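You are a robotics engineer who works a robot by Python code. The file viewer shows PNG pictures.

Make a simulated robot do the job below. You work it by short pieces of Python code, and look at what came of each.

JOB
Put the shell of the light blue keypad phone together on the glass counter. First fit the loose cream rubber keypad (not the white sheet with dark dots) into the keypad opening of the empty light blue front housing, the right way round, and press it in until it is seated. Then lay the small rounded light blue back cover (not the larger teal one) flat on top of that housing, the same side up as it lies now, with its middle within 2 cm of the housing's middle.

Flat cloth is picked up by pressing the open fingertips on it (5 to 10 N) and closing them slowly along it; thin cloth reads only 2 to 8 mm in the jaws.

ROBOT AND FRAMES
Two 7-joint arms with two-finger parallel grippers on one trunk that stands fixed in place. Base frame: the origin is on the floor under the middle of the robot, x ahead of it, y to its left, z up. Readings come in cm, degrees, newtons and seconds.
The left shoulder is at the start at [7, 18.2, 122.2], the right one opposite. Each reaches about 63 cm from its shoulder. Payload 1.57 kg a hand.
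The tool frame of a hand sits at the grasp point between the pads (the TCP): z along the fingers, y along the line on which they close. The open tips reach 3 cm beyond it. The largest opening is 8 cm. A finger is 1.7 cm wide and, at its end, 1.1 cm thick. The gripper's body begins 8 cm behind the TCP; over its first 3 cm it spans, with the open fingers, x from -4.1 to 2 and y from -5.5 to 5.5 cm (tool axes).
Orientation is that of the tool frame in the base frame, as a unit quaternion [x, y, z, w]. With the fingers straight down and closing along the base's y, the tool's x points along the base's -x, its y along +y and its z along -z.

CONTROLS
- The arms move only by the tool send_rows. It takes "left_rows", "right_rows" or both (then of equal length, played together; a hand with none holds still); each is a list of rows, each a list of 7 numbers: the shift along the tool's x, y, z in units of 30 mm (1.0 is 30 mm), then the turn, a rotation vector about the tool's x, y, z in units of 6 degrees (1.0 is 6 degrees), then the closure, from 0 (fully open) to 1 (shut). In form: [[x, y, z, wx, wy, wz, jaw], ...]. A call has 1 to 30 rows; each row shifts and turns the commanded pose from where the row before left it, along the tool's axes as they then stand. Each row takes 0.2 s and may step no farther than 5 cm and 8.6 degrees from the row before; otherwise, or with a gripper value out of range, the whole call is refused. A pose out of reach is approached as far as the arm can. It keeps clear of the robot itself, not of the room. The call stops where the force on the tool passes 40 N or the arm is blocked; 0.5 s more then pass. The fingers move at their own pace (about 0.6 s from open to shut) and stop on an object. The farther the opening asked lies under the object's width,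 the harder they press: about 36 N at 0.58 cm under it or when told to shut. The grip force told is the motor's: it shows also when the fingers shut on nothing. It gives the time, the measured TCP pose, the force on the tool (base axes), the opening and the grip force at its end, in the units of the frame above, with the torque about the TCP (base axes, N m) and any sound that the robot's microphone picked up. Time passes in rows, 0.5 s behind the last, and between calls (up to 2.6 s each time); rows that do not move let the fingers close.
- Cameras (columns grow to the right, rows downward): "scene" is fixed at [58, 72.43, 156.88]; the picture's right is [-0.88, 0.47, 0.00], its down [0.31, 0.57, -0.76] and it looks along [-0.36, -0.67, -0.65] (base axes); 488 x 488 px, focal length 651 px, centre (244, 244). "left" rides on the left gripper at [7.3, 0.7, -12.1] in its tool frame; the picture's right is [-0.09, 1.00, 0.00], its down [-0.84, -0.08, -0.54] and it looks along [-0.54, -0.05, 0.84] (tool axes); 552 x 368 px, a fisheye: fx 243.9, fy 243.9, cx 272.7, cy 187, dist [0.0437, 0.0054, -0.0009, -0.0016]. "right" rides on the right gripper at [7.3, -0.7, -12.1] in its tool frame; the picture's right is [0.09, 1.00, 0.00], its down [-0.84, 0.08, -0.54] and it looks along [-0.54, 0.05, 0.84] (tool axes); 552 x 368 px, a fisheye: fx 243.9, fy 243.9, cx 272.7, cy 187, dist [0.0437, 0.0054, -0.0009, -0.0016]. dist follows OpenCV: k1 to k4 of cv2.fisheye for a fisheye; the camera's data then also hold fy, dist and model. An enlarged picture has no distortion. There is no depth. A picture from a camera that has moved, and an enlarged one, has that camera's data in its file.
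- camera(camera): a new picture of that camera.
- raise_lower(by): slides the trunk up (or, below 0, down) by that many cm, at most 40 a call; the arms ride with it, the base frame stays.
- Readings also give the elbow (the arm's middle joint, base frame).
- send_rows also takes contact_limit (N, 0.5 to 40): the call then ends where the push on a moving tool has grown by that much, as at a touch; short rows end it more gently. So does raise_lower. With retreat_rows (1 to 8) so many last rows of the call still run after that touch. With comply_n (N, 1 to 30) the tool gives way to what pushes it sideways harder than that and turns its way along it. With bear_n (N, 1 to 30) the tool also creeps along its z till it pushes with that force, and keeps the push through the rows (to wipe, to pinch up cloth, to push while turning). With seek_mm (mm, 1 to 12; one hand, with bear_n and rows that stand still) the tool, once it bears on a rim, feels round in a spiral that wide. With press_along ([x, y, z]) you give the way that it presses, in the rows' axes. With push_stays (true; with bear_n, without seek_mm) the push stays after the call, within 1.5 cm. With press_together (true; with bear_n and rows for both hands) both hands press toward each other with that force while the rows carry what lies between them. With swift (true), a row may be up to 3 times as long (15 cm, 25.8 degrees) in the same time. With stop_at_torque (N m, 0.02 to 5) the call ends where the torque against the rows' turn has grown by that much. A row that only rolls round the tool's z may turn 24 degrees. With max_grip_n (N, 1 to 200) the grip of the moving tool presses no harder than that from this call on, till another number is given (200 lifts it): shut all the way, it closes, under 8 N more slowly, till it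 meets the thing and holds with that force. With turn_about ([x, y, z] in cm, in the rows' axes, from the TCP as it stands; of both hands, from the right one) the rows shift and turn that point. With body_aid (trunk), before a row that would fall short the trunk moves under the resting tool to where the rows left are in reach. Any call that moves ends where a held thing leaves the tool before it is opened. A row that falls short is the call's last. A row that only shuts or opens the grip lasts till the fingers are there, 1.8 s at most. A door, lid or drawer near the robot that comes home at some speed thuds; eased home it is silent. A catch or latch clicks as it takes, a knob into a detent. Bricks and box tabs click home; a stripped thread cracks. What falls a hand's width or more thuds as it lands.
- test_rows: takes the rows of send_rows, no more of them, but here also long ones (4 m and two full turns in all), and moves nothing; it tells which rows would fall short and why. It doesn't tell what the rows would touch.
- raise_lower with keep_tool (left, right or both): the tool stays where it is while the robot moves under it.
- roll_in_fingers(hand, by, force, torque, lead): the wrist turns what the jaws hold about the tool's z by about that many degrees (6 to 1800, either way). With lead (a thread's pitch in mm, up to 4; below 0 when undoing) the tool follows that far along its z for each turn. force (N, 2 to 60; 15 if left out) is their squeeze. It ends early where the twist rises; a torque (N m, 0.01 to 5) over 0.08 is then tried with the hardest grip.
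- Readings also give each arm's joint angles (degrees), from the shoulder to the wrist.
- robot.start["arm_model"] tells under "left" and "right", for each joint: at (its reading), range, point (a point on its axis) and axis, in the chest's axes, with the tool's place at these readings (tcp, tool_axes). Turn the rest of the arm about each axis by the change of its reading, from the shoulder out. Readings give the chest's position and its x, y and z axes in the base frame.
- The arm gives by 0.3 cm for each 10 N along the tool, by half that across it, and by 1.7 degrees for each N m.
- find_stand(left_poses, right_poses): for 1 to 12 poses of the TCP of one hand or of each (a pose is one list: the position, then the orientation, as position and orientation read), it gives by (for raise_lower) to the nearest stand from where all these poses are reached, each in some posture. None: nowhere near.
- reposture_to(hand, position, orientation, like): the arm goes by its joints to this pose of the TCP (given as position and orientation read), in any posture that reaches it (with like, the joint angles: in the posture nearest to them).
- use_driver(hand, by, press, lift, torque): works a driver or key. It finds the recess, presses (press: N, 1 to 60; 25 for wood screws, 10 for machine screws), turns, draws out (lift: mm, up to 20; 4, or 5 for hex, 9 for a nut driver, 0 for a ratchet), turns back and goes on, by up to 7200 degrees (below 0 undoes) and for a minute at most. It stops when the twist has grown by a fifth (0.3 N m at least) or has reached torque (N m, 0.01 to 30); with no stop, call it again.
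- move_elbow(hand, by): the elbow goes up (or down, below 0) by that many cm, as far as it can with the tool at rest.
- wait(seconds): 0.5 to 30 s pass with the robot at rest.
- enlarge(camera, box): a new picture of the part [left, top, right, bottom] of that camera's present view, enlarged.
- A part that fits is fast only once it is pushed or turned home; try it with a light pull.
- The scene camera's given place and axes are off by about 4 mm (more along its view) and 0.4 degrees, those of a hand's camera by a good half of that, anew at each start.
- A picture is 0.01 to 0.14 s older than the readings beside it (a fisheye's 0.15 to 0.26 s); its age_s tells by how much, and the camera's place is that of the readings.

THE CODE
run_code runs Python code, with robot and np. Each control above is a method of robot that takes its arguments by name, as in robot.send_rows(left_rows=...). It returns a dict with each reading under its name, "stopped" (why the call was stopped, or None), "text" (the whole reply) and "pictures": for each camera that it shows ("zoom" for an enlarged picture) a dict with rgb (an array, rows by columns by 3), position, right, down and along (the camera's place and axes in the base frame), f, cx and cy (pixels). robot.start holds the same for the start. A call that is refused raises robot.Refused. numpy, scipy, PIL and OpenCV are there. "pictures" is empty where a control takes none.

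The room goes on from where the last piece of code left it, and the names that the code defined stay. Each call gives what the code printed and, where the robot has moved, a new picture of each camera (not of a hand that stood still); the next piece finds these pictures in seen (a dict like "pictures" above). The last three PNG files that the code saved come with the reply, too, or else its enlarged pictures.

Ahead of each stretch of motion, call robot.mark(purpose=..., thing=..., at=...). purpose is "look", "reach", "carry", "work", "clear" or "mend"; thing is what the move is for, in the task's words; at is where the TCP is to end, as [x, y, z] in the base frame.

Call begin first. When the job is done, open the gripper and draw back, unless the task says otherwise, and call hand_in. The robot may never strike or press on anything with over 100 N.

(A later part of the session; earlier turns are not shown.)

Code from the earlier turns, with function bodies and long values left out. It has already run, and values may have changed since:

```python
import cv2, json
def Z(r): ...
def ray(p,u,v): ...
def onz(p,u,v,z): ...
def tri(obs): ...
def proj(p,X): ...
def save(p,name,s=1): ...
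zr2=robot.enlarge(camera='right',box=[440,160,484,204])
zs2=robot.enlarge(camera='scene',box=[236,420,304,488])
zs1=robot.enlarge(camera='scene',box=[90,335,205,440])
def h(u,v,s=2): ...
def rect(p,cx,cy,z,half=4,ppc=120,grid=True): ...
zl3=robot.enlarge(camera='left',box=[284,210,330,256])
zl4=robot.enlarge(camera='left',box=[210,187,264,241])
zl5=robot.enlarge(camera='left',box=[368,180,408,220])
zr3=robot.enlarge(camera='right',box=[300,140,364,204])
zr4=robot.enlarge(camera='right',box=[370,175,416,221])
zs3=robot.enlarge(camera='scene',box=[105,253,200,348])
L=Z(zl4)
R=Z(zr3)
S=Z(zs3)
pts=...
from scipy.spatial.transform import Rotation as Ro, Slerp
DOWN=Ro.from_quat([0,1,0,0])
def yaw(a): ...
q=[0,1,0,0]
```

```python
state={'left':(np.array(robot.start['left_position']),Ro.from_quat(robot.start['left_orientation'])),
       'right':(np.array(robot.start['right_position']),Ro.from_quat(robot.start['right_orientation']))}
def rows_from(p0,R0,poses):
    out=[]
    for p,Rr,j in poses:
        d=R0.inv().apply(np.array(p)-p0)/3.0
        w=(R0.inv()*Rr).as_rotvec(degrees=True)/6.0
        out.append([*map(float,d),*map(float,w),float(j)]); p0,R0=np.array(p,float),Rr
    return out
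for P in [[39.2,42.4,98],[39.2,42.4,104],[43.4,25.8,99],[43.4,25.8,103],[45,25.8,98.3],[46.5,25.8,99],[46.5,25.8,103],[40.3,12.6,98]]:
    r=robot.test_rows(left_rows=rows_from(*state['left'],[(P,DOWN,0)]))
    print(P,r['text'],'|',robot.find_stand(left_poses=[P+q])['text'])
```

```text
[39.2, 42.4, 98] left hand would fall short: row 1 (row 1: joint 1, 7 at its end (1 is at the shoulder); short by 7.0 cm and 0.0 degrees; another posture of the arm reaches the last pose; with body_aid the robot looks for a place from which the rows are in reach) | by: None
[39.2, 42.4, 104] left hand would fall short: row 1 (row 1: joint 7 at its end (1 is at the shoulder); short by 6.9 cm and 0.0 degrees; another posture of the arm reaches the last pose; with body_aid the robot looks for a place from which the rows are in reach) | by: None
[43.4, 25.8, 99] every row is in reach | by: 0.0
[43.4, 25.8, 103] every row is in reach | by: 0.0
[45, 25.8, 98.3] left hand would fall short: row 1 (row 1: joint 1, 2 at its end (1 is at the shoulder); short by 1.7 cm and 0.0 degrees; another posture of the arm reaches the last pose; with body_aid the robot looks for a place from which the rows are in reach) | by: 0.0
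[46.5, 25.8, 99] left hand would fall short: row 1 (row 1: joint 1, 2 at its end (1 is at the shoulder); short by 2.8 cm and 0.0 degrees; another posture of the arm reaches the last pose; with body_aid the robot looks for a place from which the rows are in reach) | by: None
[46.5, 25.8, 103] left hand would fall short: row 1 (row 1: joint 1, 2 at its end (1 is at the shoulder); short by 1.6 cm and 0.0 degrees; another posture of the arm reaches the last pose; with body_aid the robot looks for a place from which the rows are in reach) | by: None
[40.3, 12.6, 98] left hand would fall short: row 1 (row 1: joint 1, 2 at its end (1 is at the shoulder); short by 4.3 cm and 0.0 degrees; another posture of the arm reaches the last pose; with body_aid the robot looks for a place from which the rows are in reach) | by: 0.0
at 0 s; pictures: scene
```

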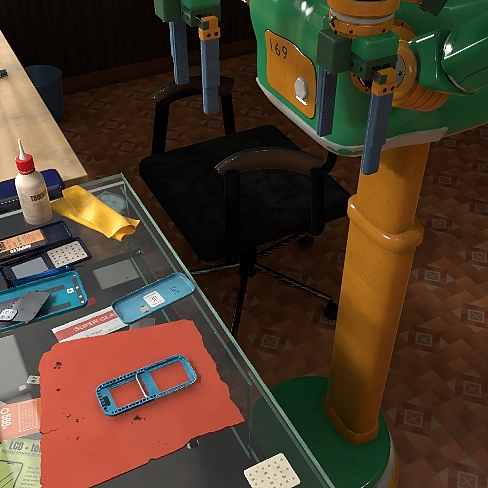

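```python
from scipy.optimize import least_squares
AM=robot.start['arm_model']
CH=np.array(robot.start['chest position']);CA=np.array(robot.start['chest axes'])
def fk(hand,qq,ch=None):
    m=AM[hand];ch=CH if ch is None else ch
    Rm=np.eye(3);t=np.zeros(3);pts=[]
    for i in range(7):
        a=np.array(m['axis'][i]);a=a/np.linalg.norm(a);p=np.array(m['point'][i])
        pts.append(Rm@p+t)
        Ri=Ro.from_rotvec(a*np.radians(qq[i]-m['at'][i])).as_matrix()
        t=Rm@(p-Ri@p)+t;Rm=Rm@Ri
    P=Rm@np.array(m['tcp'])+t;A=Rm@np.array(m['tool_axes']).T
    return CA.T@P+ch,Ro.from_matrix(CA.T@A),np.array(pts)@CA+ch
def ik(hand,P,Rr,q0,w=0.002,ch=None):
    rg=np.array(AM[hand]['range'])
    def f(x):
        p,r,_=fk(hand,x,ch)
        return np.r_[p-P,(r*Rr.inv()).as_rotvec(degrees=True)*0.5,w*(x-q0)]
    s=least_squares(f,np.clip(q0,rg[:,0]+1,rg[:,1]-1),bounds=(rg[:,0],rg[:,1]))
    return s.x,np.linalg.norm(s.fun[:6])
print(fk('left',robot.start['left_joint angles'])[0])
rng=np.random.default_rng(0);rg=np.array(AM['left']['range'])
for name,P,Rr in [('key',[39.2,42.4,98],DOWN),('key180',[39.2,42.4,98],yaw(180)),('pocket',[43.4,25.8,99],DOWN)]:
    print(name)
    for k in range(14):
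        x,e=ik('left',np.array(P),Rr,rng.uniform(rg[:,0],rg[:,1]),w=0.0005)
        if e<0.1: print(x.round(0),round(e,2),fk('left',x)[2][3])
```

```text
[ 18.08  21.01 119.55]
key
[ 108.   52. -147.   46.  -50.   69.  161.] 0.0 [ 21.4   34.6  124.81]
[ 107.   26.  145.   47. -150.  -64.  -49.] 0.0 [ 25.87  28.82 126.05]
[ 90.  15. 102.  46. -98. -81. -61.] 0.0 [ 27.57  25.99 121.68]
[ 62.  52. -35.  47.  56. -99. -17.] 0.0 [ 20.53  34.71 116.97]
[101.  20. 128.  47.  51.  69. 124.] 0.0 [ 26.82  27.39 124.76]
[  56.   41.   -2.   46. -156.  108.  153.] 0.0 [ 21.98  32.51 114.83]
[  60.   51.  -29.   47.   51. -101.  -18.] 0.0 [ 20.72  34.4  116.5 ]
key180
[ 95.  17. 113.  46.  69.  76. -60.] 0.0 [ 27.37  26.45 123.13]
[ 108.   52. -147.   46.  -50.   69.  -19.] 0.0 [ 21.41  34.59 124.81]
[ 72.  18.  63.  46. 126. 100. -56.] 0.0 [ 26.58  26.67 116.83]
[106.  24. 140.  46.  36.  66. -51.] 0.0 [ 26.18  28.38 125.71]
[ 81.  15.  84.  46. -78. -90. 119.] 0.0 [ 27.41  25.9  119.33]
[ 88.  15.  98.  46. -94. -83. 119.] 0.0 [ 27.58  25.93 121.24]
[  93.   58. -109.   46.  -77.   79.  -13.] 0.0 [ 20.35  35.66 122.23]
[ 99.  19. 122.  46.  58.  72. -57.] 0.0 [ 27.07  26.98 124.16]
[  57.   44.  -10.   46. -147.  106.  -24.] 0.0 [ 21.54  33.16 115.26]
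pocket
[-66. 147.  34.  69. 128. -62.  16.] 0.0 [ 25.13  29.06 128.21]
[ 83. -21.  83.  69. -82. -91. -47.] 0.0 [ 28.11  12.46 119.78]
[ 99. -19. 112.  69.  75.  75. 134.] 0.0 [ 28.27  13.07 124.58]
[114.  -7. 146.  69.  40.  58. 146.] 0.0 [ 27.76  16.9  129.38]
[ 91.  45. -99.  69.  94. -83.  24.] 0.0 [ 24.19  31.92 122.25]
[ 82.  44. -81.  69.  83. -91.  24.] 0.0 [ 24.05  31.91 120.02]
[114.  -6. 147.  69.  39.  57. 146.] 0.0 [ 27.74  17.05 129.47]
[ 91. -21.  98.  69.  87.  83. 132.] 0.0 [ 28.26  12.47 122.2 ]
[  98.   43. -111.   69.  -79.   78. -157.] 0.0 [ 24.34  31.63 123.78]
at 0 s; pictures: none, as the robot has not moved
```

```python
q0=np.array(robot.start['left_joint angles'])
Ppre=np.array([39.3,42.3,105.0])
for g in ([56,41,-2,46,-156,108,-27],[62,52,-35,47,-124,99,-17],[72,58,-65,46,-105,92,-13],[82,59,-88,46,-90,85,-13],[93,58,-109,46,-77,79,-13]):
    x,e=ik('left',Ppre,yaw(180),np.array(g,float))
    print(x.round(0),round(e,2),'elbow',fk('left',x)[2][3])
    for s in np.linspace(0,1,6):
        p,r,pts=fk('left',q0+(x-q0)*s)
        print('   ',p.round(0),r.apply([0,0,1]).round(2))
```

```text
[  71.   47.  -20.   46. -143.  115.  -23.] 0.0 elbow [ 22.27  33.71 119.12]
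    [ 18.  21. 120.] [ 0. -0. -1.]
    [ 26.  28. 124.] [ 0.37 -0.12 -0.92]
    [ 32.  37. 123.] [ 0.54 -0.13 -0.83]
    [ 36.  43. 118.] [ 0.51 -0.1  -0.85]
    [ 38.  44. 110.] [ 0.31 -0.09 -0.95]
    [ 39.  42. 105.] [-0. -0. -1.]
[  75.   52.  -37.   46. -127.  111.  -18.] 0.0 elbow [ 21.45  34.64 120.17]
    [ 18.  21. 120.] [ 0. -0. -1.]
    [ 26.  27. 123.] [ 0.32 -0.16 -0.93]
    [ 31.  35. 122.] [ 0.47 -0.21 -0.86]
    [ 35.  41. 116.] [ 0.44 -0.2  -0.87]
    [ 38.  43. 109.] [ 0.27 -0.15 -0.95]
    [ 39.  42. 105.] [ 0.  0. -1.]
[  85.   57.  -64.   46. -107.  103.  -14.] 0.0 elbow [ 20.64  35.43 122.  ]
    [ 18.  21. 120.] [ 0. -0. -1.]
    [ 25.  26. 122.] [ 0.27 -0.23 -0.94]
    [ 31.  33. 120.] [ 0.39 -0.32 -0.86]
    [ 35.  38. 114.] [ 0.36 -0.33 -0.87]
    [ 38.  40. 108.] [ 0.21 -0.24 -0.95]
    [ 39.  42. 105.] [ 0.  0. -1.]
[ 95.  59. -87.  46. -93.  97. -13.] 0.0 elbow [ 20.3   35.64 123.55]
    [ 18.  21. 120.] [ 0. -0. -1.]
    [ 25.  26. 122.] [ 0.23 -0.29 -0.93]
    [ 30.  32. 119.] [ 0.34 -0.42 -0.84]
    [ 35.  36. 113.] [ 0.3  -0.43 -0.85]
    [ 38.  38. 106.] [ 0.16 -0.31 -0.94]
    [ 39.  42. 105.] [ 0.  0. -1.]
[ 105.   58. -109.   46.  -80.   92.  -13.] 0.0 elbow [ 20.21  35.53 125.06]
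    [ 18.  21. 120.] [ 0. -0. -1.]
    [ 24.  25. 121.] [ 0.2  -0.35 -0.92]
    [ 30.  30. 118.] [ 0.29 -0.52 -0.81]
    [ 35.  33. 111.] [ 0.24 -0.54 -0.81]
    [ 38.  36. 105.] [ 0.11 -0.39 -0.92]
    [ 39.  42. 105.] [ 0. -0. -1.]
at 0 s; pictures: none, as the robot has not moved
```

```python
robot.mark(purpose='reach',thing='cream rubber keypad',at=[39.3,42.3,105.0])
r=robot.reposture_to(hand='left',position=[39.3,42.3,105.0],orientation=[1,0,0,0],like=[92,58,-80,46,-97,99,-13])
print(r['text']); last=r
```

```text
t: 3.6
left_position: [39.33, 42.26, 105.01]
left_orientation: [1.0, -0.001, 0.0, 0.001]
left_force: [-0.4, 0.5, 0.6]
left_wrist_torque: [0.0, -0.01, 0.01]
left_finger_gap: 8.0
left_gripper_force: 0.0
left_joint angles: [90.0, 59.5, -76.4, 48.6, -99.1, 100.1, -11.8]
left_elbow: [19.9, 35.72, 123.33]
right_position: [27.83, 1.31, 119.74]
right_orientation: [0.0, 1.0, 0.0, -0.001]
right_force: [-0.2, 1.0, -0.9]
right_wrist_torque: [0.03, -0.02, 0.01]
right_finger_gap: 7.99
right_gripper_force: 0.0
right_joint angles: [129.1, 6.5, -86.8, 86.9, -51.3, 98.5, -95.5]
right_elbow: [23.9, -18.37, 136.45]
trunk travel left (down, up): [-86.0, 8.0]
chest position: [0.38, 0.32, 122.41]
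chest axes: [[1.0, 0.0, -0.0025], [0.0, 1.0, -0.002], [0.0025, 0.002, 1.0]]
at 4 s; pictures: scene, left
```

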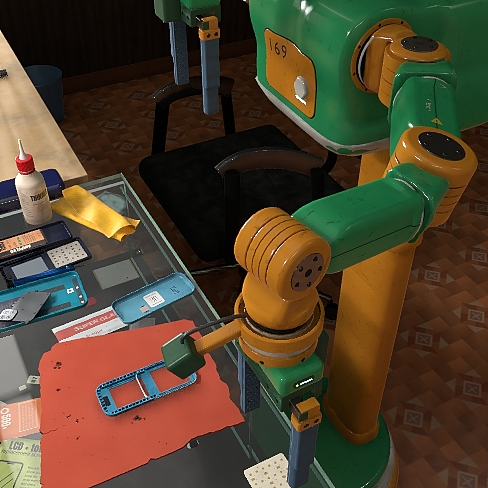

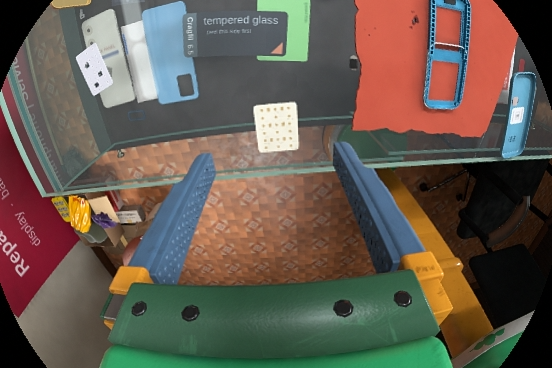

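```python
P1=last
k1=Z(robot.enlarge(camera='left',box=[245,95,309,159]))
h1=Z(robot.enlarge(camera='left',box=[405,35,490,120]))
c1=Z(robot.enlarge(camera='left',box=[460,68,552,160]))
f1=Z(robot.enlarge(camera='left',box=[180,135,240,195]))
f2=Z(robot.enlarge(camera='left',box=[315,130,375,190]))
m1=Z(robot.enlarge(camera='left',box=[340,0,490,150]))
save(k1,'a.png',2);save(h1,'b.png',2);save(np.hstack([f1['rgb'],f2['rgb']]),'c.png',1.5)
print({a:b for a,b in k1.items() if a!='rgb'})
```

```text
{'position': array([ 46.66,  41.75, 117.22]), 'right': array([-0.09, -1.  ,  0.  ]), 'down': array([-0.84,  0.08,  0.54]), 'along': array([-0.54,  0.05, -0.84]), 'f': 1966.4, 'cx': 239.0, 'cy': 778.6, 'age_s': 0.17}
at 4 s; pictures: a.png, b.png, c.png
```

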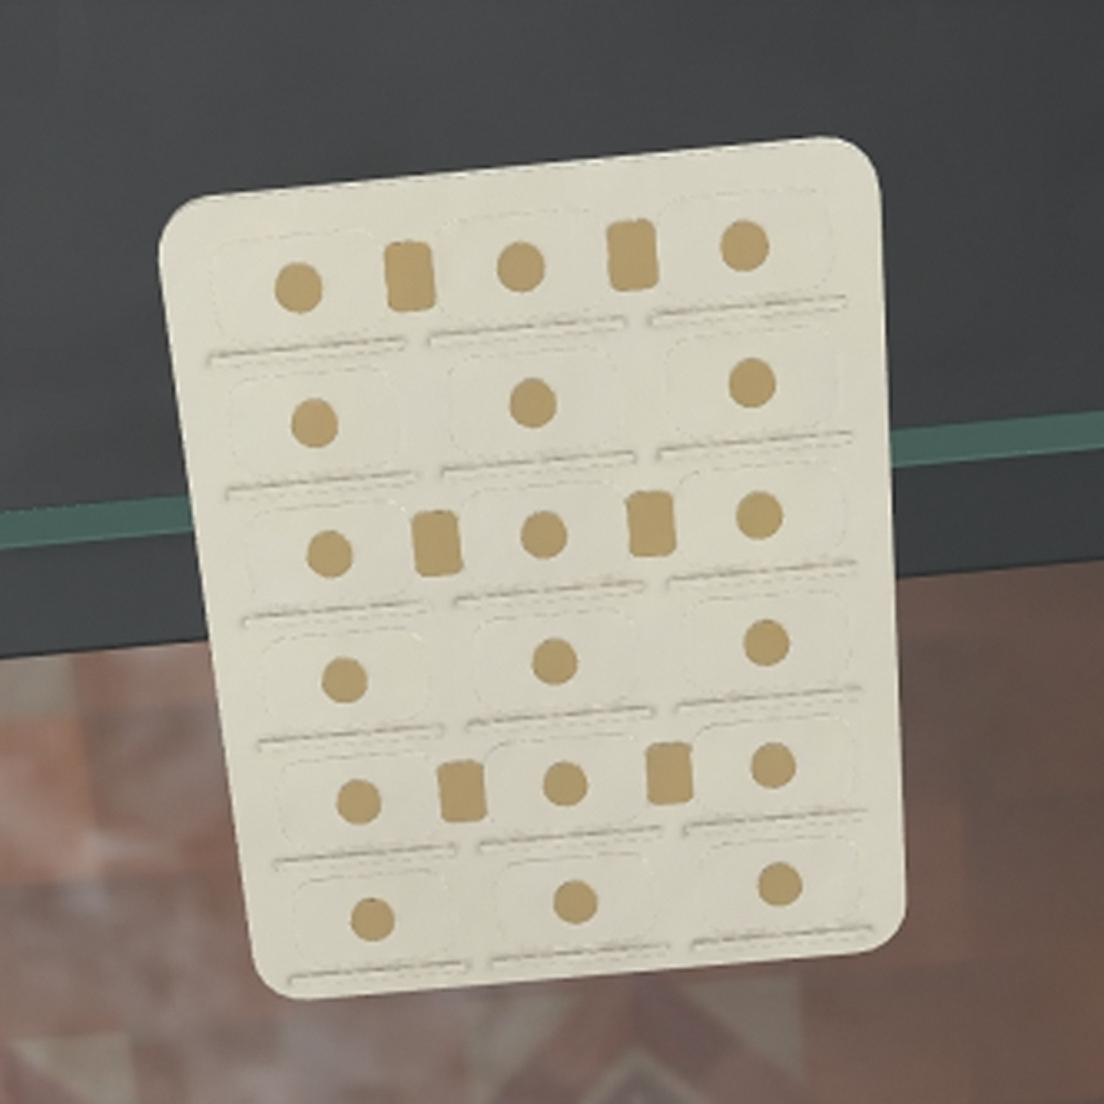

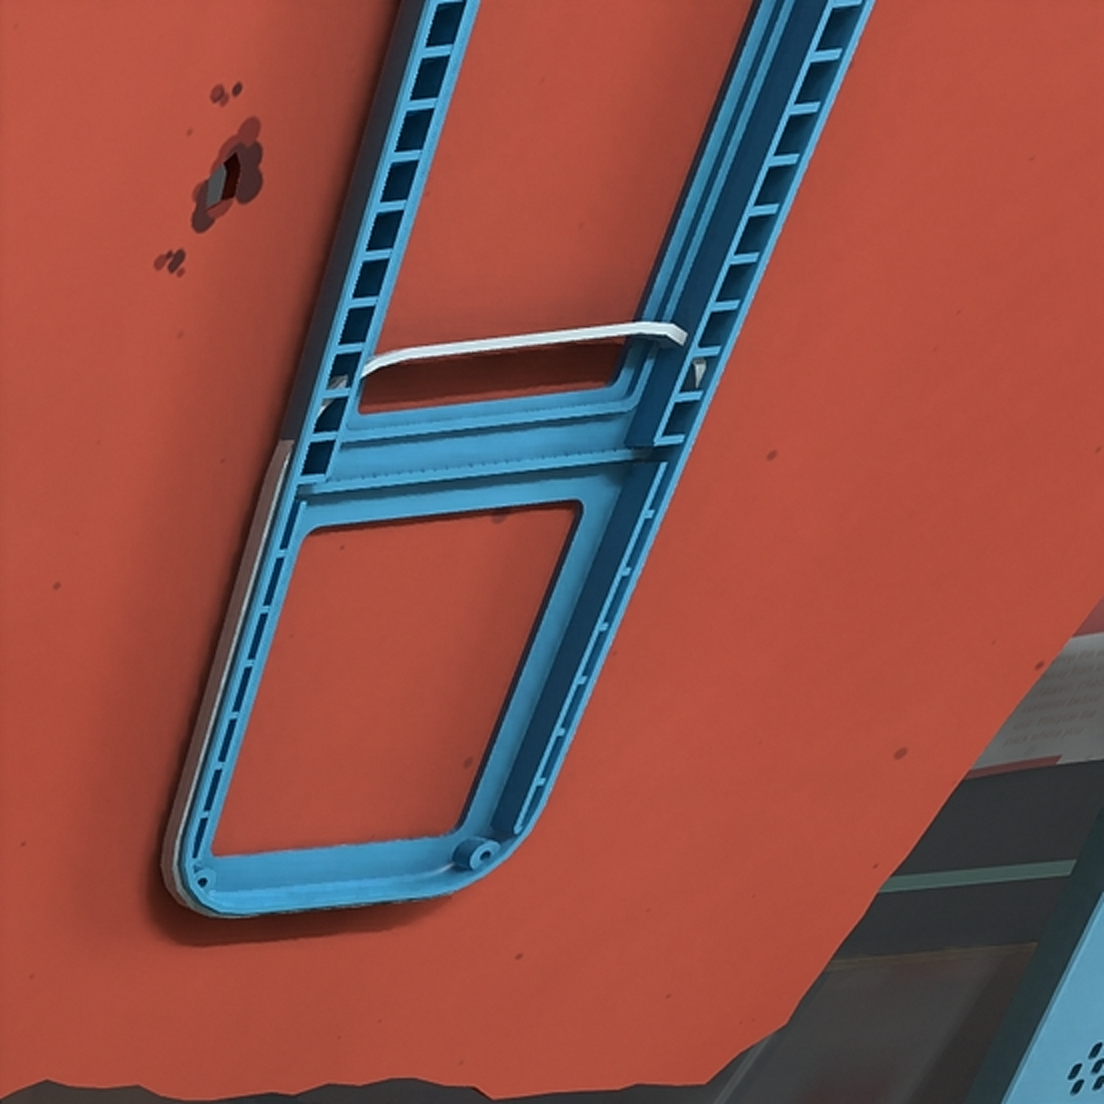

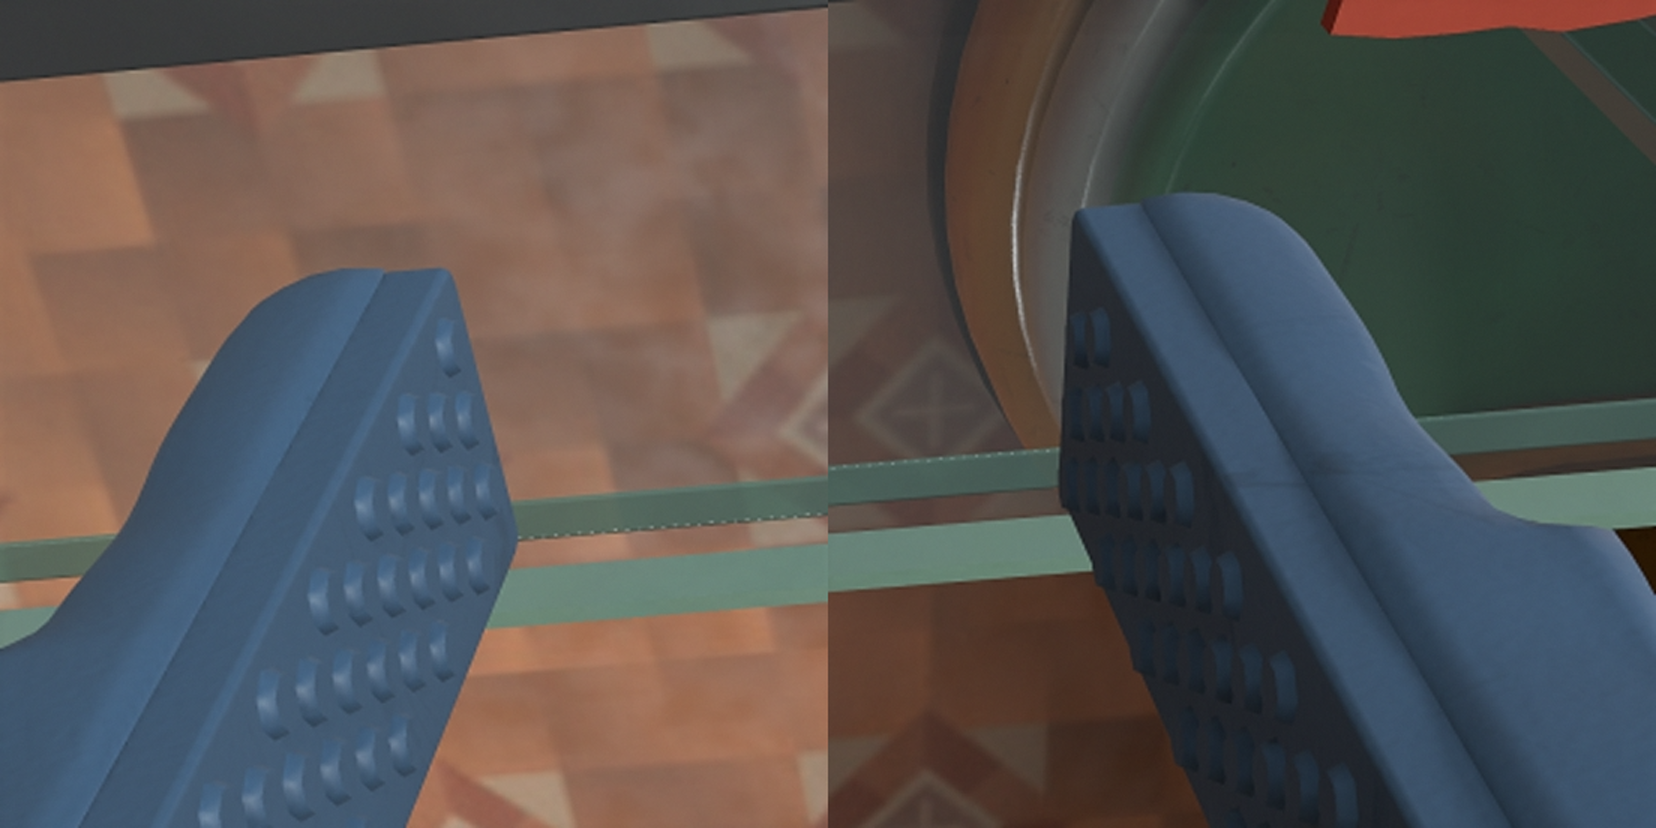

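```python
def pose(r,hand='left'): return np.array(r[hand+'_position'],float),Ro.from_quat(r[hand+'_orientation'])
p,Rr=pose(P1)
for im,uv in [(f1,(451,268)),(f1,(519,541)),(f2,(1075-828,209)),(f2,(1059-828,504))]:
    o,d=ray(im,*h(*uv,1.5)); o=Rr.inv().apply(o-p); d=Rr.inv().apply(d)
    print(o,'at z=3',o+d*(3-o[2])/d[2],'at |y|=4',o+d*(np.sign(d[1])*4-o[1])/d[1])
def dots(p):
    im=p['rgb'].astype(float); s=(im[...,0]-im[...,2])/(im[...,0]+1)
    m=((s>0.29)&(s<0.55)&(im[...,1]>0.75*im[...,0])&(im[...,0]>110)).astype(np.uint8)
    n,lab,st,c=cv2.connectedComponentsWithStats(m)
    return [(c[i],st[i,4]) for i in range(1,n) if st[i,4]>40]
for p_ in (k1,Z(zr2),Z(zs2),Z(zl5)):
    print([(onz(p_,*c,95.3)[:2].round(2).tolist(),int(a)) for c,a in dots(p_)])
save(Z(zl3),'a.png',2);save(Z(zr4),'b.png',2);save(c1,'c.png',2)
```

```text
[  7.33   0.52 -12.21] at z=3 [ 0.76 -4.35  3.  ] at |y|=4 [ 1.24 -4.    1.9 ]
[  7.33   0.52 -12.21] at z=3 [-0.93 -4.35  3.  ] at |y|=4 [-0.33 -4.    1.9 ]
[  7.33   0.52 -12.21] at z=3 [0.77 4.08 3.  ] at |y|=4 [0.93 4.   2.64]
[  7.33   0.52 -12.21] at z=3 [-1.01  4.08  3.  ] at |y|=4 [-0.83  4.    2.66]
[([40.95, 41.4], 734), ([40.95, 40.79], 421), ([40.95, 42.63], 729), ([40.95, 42.01], 419), ([40.95, 43.24], 412), ([40.2, 40.79], 400), ([40.2, 42.01], 388), ([40.2, 43.24], 389), ([39.45, 41.4], 657), ([39.44, 40.79], 381), ([39.45, 42.62], 655), ([39.45, 42.01], 366), ([39.45, 43.23], 365), ([38.7, 40.79], 357), ([38.7, 42.01], 351), ([38.93, 44.68], 47), ([38.7, 43.23], 343), ([38.74, 44.66], 100), ([38.33, 44.95], 1789), ([37.95, 41.4], 582), ([37.94, 40.79], 330), ([37.95, 42.62], 579), ([37.95, 42.01], 336), ([37.95, 43.23], 332), ([37.68, 44.13], 687), ([37.72, 45.29], 249), ([36.87, 39.85], 732), ([37.19, 40.79], 314), ([37.2, 42.01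], 312), ([37.2, 43.23], 317), ([35.79, 39.99], 571), ([35.95, 40.59], 54)]
[([37.23, 40.75], 72), ([37.24, 41.95], 73), ([37.24, 43.16], 74), ([37.96, 41.34], 115), ([37.98, 40.74], 69), ([37.98, 41.95], 69), ([37.97, 42.55], 112), ([37.98, 43.17], 71), ([38.71, 40.75], 67), ([38.71, 41.95], 67), ([38.72, 43.16], 67), ([39.45, 40.74], 66), ([39.44, 41.33], 110), ([39.46, 41.95], 60), ([39.45, 42.54], 107), ([39.46, 43.16], 65), ([40.19, 40.74], 64), ([40.19, 41.95], 62), ([40.2, 43.16], 64), ([40.92, 41.33], 100), ([40.93, 40.74], 61), ([40.93, 42.54], 104), ([40.94, 41.95], 60), ([40.94, 43.16], 59)]
[([37.07, 41.61], 228), ([37.81, 41.6], 224), ([38.55, 41.59], 231), ([37.82, 42.21], 396), ([39.28, 41.58], 236), ([37.08, 42.81], 239), ([40.02, 41.58], 240), ([37.81, 42.8], 235), ([39.29, 42.19], 408), ([40.76, 41.57], 240), ([38.55, 42.79], 240), ([37.82, 43.41], 407), ([39.29, 42.78], 239), ([37.08, 44.01], 252), ([40.77, 42.18], 408), ([40.03, 42.78], 242), ([37.82, 44.0], 244), ([39.3, 43.39], 422), ([40.77, 42.77], 249), ([38.56, 43.99], 246), ([39.28, 43.95], 161)]
[([37.27, 43.56], 80), ([37.27, 42.34], 74), ([38.01, 42.95], 130), ([38.02, 43.57], 74), ([38.76, 43.56], 74)]
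at 4 s; pictures: a.png, b.png, c.png
```

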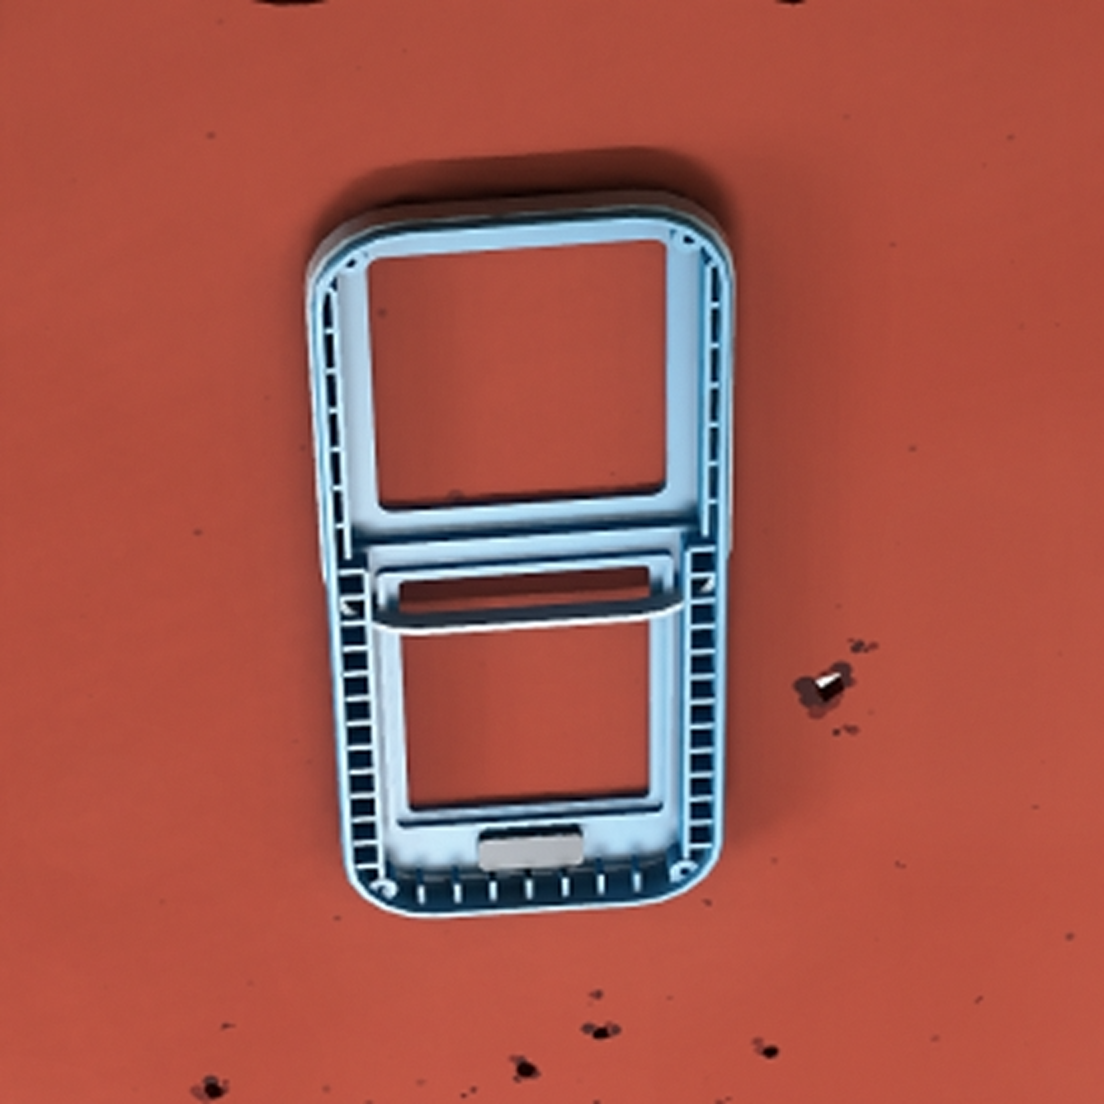

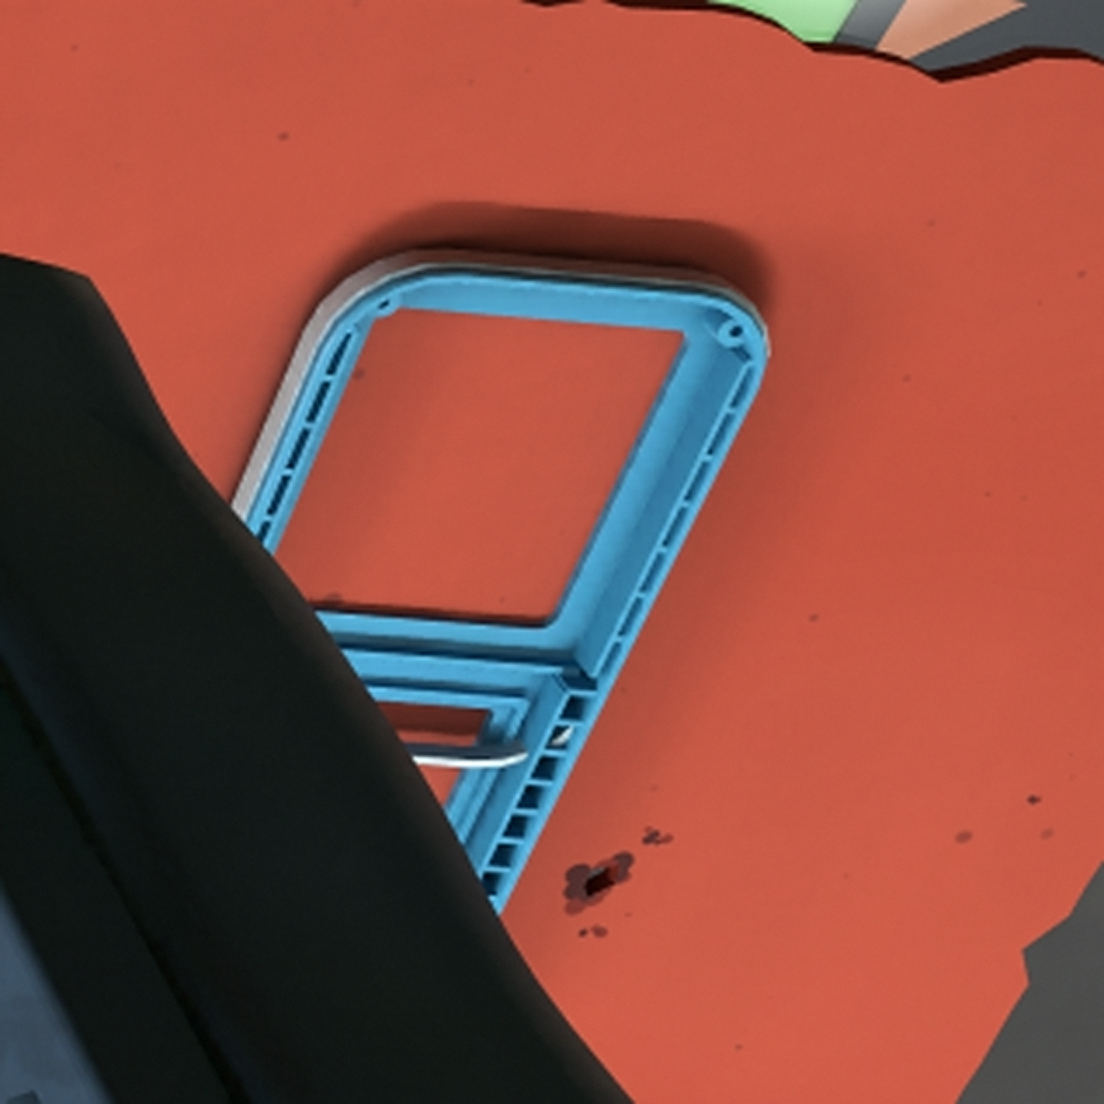

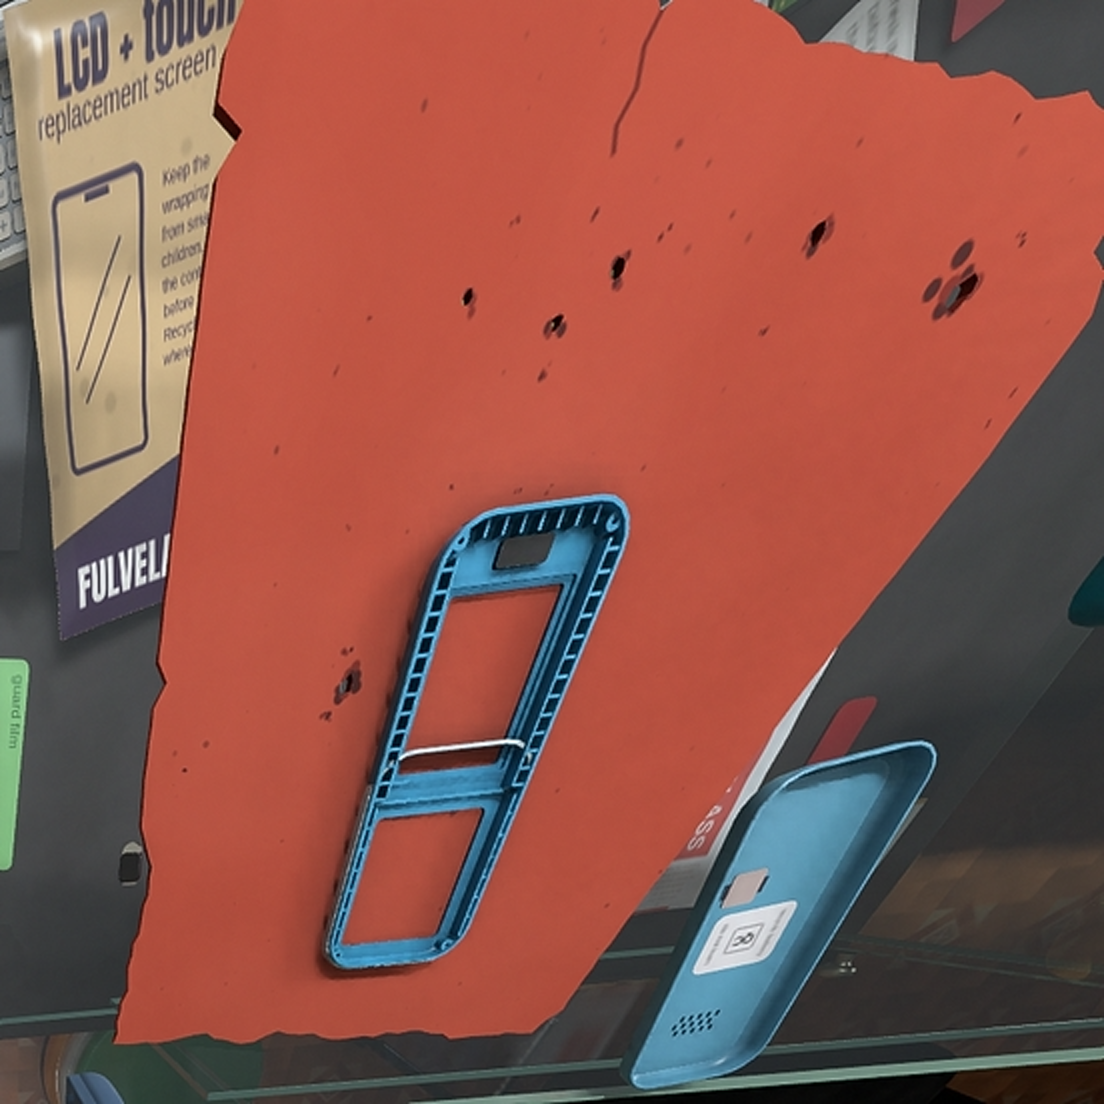

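```python
obs=[] # (point, view, cam, picture, uv)
def add(n,view,p,uv,s=2): obs.append((n,view,view[0],p,np.array(h(*uv,s))))
L0,R0,Ss=Z(zl3),Z(zr4),Z(zs1)
T={'A':[(210,135),(283,136),(832,137),(519,956),None],'B':[(382,312),(358,374),(705,292),(467,762),None],
'C':[(197,532),None,(432,262),(771,455),None],'D':[(912,448),(813,618),(703,687),(56,585),None],
'E':[(612,473),(503,599),None,(342,547),None],'F':[None,(1034,799),(649,964),None,(184,770)],'G':[None,(963,837),(588,950),None,(206,745)],
'H':[(836,732),(583,932),(350,782),(237,89),None],'I':[(707,902),None,(96,780),None,(451,487)],
'b1':[(352,262),(384,303),(768,229),(483,855),None],'b2':[(688,240),(735,331),(877,413),(202,879),None],
'b3':[(384,888),None,(76,497),None,(614,523)],'b4':[(684,871),None,(166,706),None,(460,544)]}
for n,v in T.items():
    for (view,p_),uv in zip([('L0',L0),('R0',R0),('S0',Ss),('L1',h1),('L1',c1)],v):
        if uv: add(n,view,p_,uv)
for i,(l,r_,s) in enumerate([((434,331),(480,289),(711,343)),((451,373),(476,340),(673,360)),((531,541),(466,551),(514,442)),((553,600),(462,619),(458,467))]):
    add(f'c{i}','L0',Z(zl4),l);add(f'c{i}','R0',Z(zr3),r_);add(f'c{i}','S0',Z(zs3),s)
for view,p_,o in [('L1',k1,(37.2,40.79)),('R0',Z(zr2),(37.23,40.75)),('S0',Z(zs2),(37.06,41.59)),('L0',Z(zl5),(37.27,41.12))]:
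    for c,a in dots(p_):
        X=onz(p_,*c,95.3); i=(X[0]-o[0])/0.745;j=(X[1]-o[1])/1.215
        if abs(i-round(i))<0.1 and abs(j-round(j))<0.1 and 0<=round(i)<6 and 0<=round(j)<3 and c[1]<p_['rgb'].shape[0]-12:
            add(f'k{round(i)}{round(j)}',view,p_,c,1)
tips=[(f1,h(451,268,1.5),[0.85,-4,3]),(f1,h(519,541,1.5),[-0.85,-4,3]),(f2,h(1075-828,209,1.5),[0.85,4,3]),(f2,h(1059-828,504,1.5),[-0.85,4,3])]
def corr(p,d):
    B=np.stack([p['right'],p['down'],p['along']],1)
    B2=B@Ro.from_rotvec(d[3:],degrees=True).as_matrix()
    q_=dict(p);q_['position']=p['position']+B@d[:3];q_['right'],q_['down'],q_['along']=B2.T
    return q_
def bundle(use_tips=True,sv=0.05):
    names=sorted({o[0] for o in obs});views=sorted({o[1] for o in obs})
    X0=np.array([tri([(o[3],*o[4]) for o in obs if o[0]==n])[0] for n in names])
    def unpack(x):
        M=dict(zip('LRS',x[:18].reshape(3,6)));V=dict(zip(views,x[18:18+6*len(views)].reshape(-1,6)))
        k=18+6*len(views)
        return M,V,x[k:k+3],dict(zip(names,x[k+3:].reshape(-1,3)))
    def f(x):
        M,V,te,X=unpack(x);res=[]
        for n,v,c,p_,uv in obs:
            res+=list((proj(corr(p_,M[c]+V[v]),X[n])[0]-uv)/0.5)
        for c in 'LR': res+=list(M[c]/0.22)
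        res+=list(M['S']/[.4,.4,.6,.4,.4,.4])
        for v in views: res+=list(V[v]/sv)
        res+=list(te/0.1)
        if use_tips:
            p,Rr=pose(P1)
            for im,uv,t in tips: res+=list((proj(corr(im,M['L']+V['L1']),p+Rr.apply(t)+te)[0]-uv)/8)
        return np.array(res)
    s=least_squares(f,np.r_[np.zeros(21+6*len(views)),X0.ravel()])
    print('rms px',np.sqrt(np.mean(s.fun[:2*len(obs)]**2))*0.5,'cost',s.cost)
    return unpack(s.x)
for ut in (False,True):
    M,V,te,X=bundle(ut)
    print(M,V,te)
    print({k:v for k,v in X.items() if k[0]!='k' or k in('k00','k02','k50','k52')})
```

```text
rms px 0.19242194715567928 cost 19.766047490061055
{'L': array([ 0.01, -0.1 ,  0.21, -0.15, -0.15,  0.06]), 'R': array([ 0.02,  0.13, -0.21, -0.  , -0.04, -0.12]), 'S': array([-0.21,  0.06,  0.02,  0.45, -0.31, -0.18])} {'L0': array([ 0.  , -0.01,  0.01, -0.  ,  0.  ,  0.01]), 'L1': array([ 0.  ,  0.  ,  0.  , -0.  , -0.01, -0.01]), 'R0': array([ 0.  ,  0.01, -0.01, -0.  , -0.  , -0.01]), 'S0': array([-0.  ,  0.  ,  0.  ,  0.01, -0.  , -0.  ])} [ 0. -0.  0.]
{'A': array([39.6 , 22.08, 95.5 ]), 'B': array([42.35, 23.88, 95.49]), 'C': array([45.56, 21.57, 95.5 ]), 'D': array([44.99, 29.99, 95.5 ]), 'E': array([45.06, 26.49, 95.51]), 'F': array([47.21, 33.52, 95.51]), 'G': array([47.82, 32.97, 95.51]), 'H': array([49.61, 29.21, 95.51]), 'I': array([52.53, 27.64, 95.51]), 'b1': array([41.21, 23.56, 95.92]), 'b2': array([41.22, 27.3 , 95.93]), 'b3': array([51.38, 23.54, 95.97]), 'b4': array([51.4 , 27.29, 95.96]), 'c0': array([36.89, 11.38, 95.35]), 'c1': array([37.46, 11.46, 95.37]), 'c2': array([39.9 , 11.9 , 95.36]), 'c3': array([40.72, 12.02, 95.41]), 'k00': array([37.23, 40.86, 95.38]), 'k02': array([37.24, 43.27, 95.38]), 'k50': array([40.94, 40.85, 95.38]),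 'k52': array([40.94, 43.26, 95.39])}
rms px 0.19182087656590355 cost 25.04645077149442
{'L': array([ 0.04, -0.21,  0.45, -0.14, -0.16,  0.04]), 'R': array([ 0.06,  0.03, -0.  ,  0.04, -0.07, -0.15]), 'S': array([-0.19,  0.23,  0.3 ,  0.45, -0.32, -0.2 ])} {'L0': array([-0.01, -0.02,  0.01,  0.  , -0.01,  0.01]), 'L1': array([ 0.02,  0.01,  0.01, -0.01,  0.  , -0.01]), 'R0': array([ 0.  ,  0.  , -0.  ,  0.  , -0.  , -0.01]), 'S0': array([-0.  ,  0.  ,  0.  ,  0.01, -0.  , -0.  ])} [0.07 0.1  0.11]
{'A': array([39.58, 22.08, 95.27]), 'B': array([42.32, 23.88, 95.27]), 'C': array([45.53, 21.57, 95.27]), 'D': array([44.95, 29.97, 95.27]), 'E': array([45.03, 26.48, 95.28]), 'F': array([47.17, 33.5 , 95.28]), 'G': array([47.78, 32.94, 95.28]), 'H': array([49.57, 29.19, 95.28]), 'I': array([52.48, 27.63, 95.28]), 'b1': array([41.19, 23.55, 95.69]), 'b2': array([41.19, 27.28, 95.71]), 'b3': array([51.34, 23.53, 95.74]), 'b4': array([51.35, 27.28, 95.73]), 'c0': array([36.87, 11.39, 95.13]), 'c1': array([37.44, 11.47, 95.14]), 'c2': array([39.88, 11.91, 95.13]), 'c3': array([40.7 , 12.03, 95.18]), 'k00': array([37.2 , 40.82, 95.15]), 'k02': array([37.21, 43.23, 95.15]), 'k50': array([40.9 , 40.81, 95.15]), 'k52': array([40.91, 43.23, 95.16])}
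at 4 s; pictures: none, as the robot has not moved
```

```python
def C(p,view): return corr(p,M[view[0]]+V.get(view,np.zeros(6)))
a=[rect(C(h1,'L1'),43.6,25.4,z,3.3,110) for z in (95.38,95.8)]
b=[rect(C(Ss,'S0'),43.6,25.4,z,3.3,110) for z in (95.38,95.8)]
c=[rect(C(R0,'R0'),43.6,25.4,z,3.3,110) for z in (95.38,95.8)]
d=[rect(C(L0,'L0'),43.6,25.4,z,3.3,110) for z in (95.38,95.8)]
save(np.vstack([np.hstack([a[0],b[0]]),np.hstack([c[0],d[0]])]),'a.png')
save(np.vstack([np.hstack([a[1],b[1]]),np.hstack([c[1],d[1]])]),'b.png')
save(rect(C(k1,'L1'),39,42,95.15,3,150),'c.png')
```

```text
at 4 s; pictures: a.png, b.png, c.png
```

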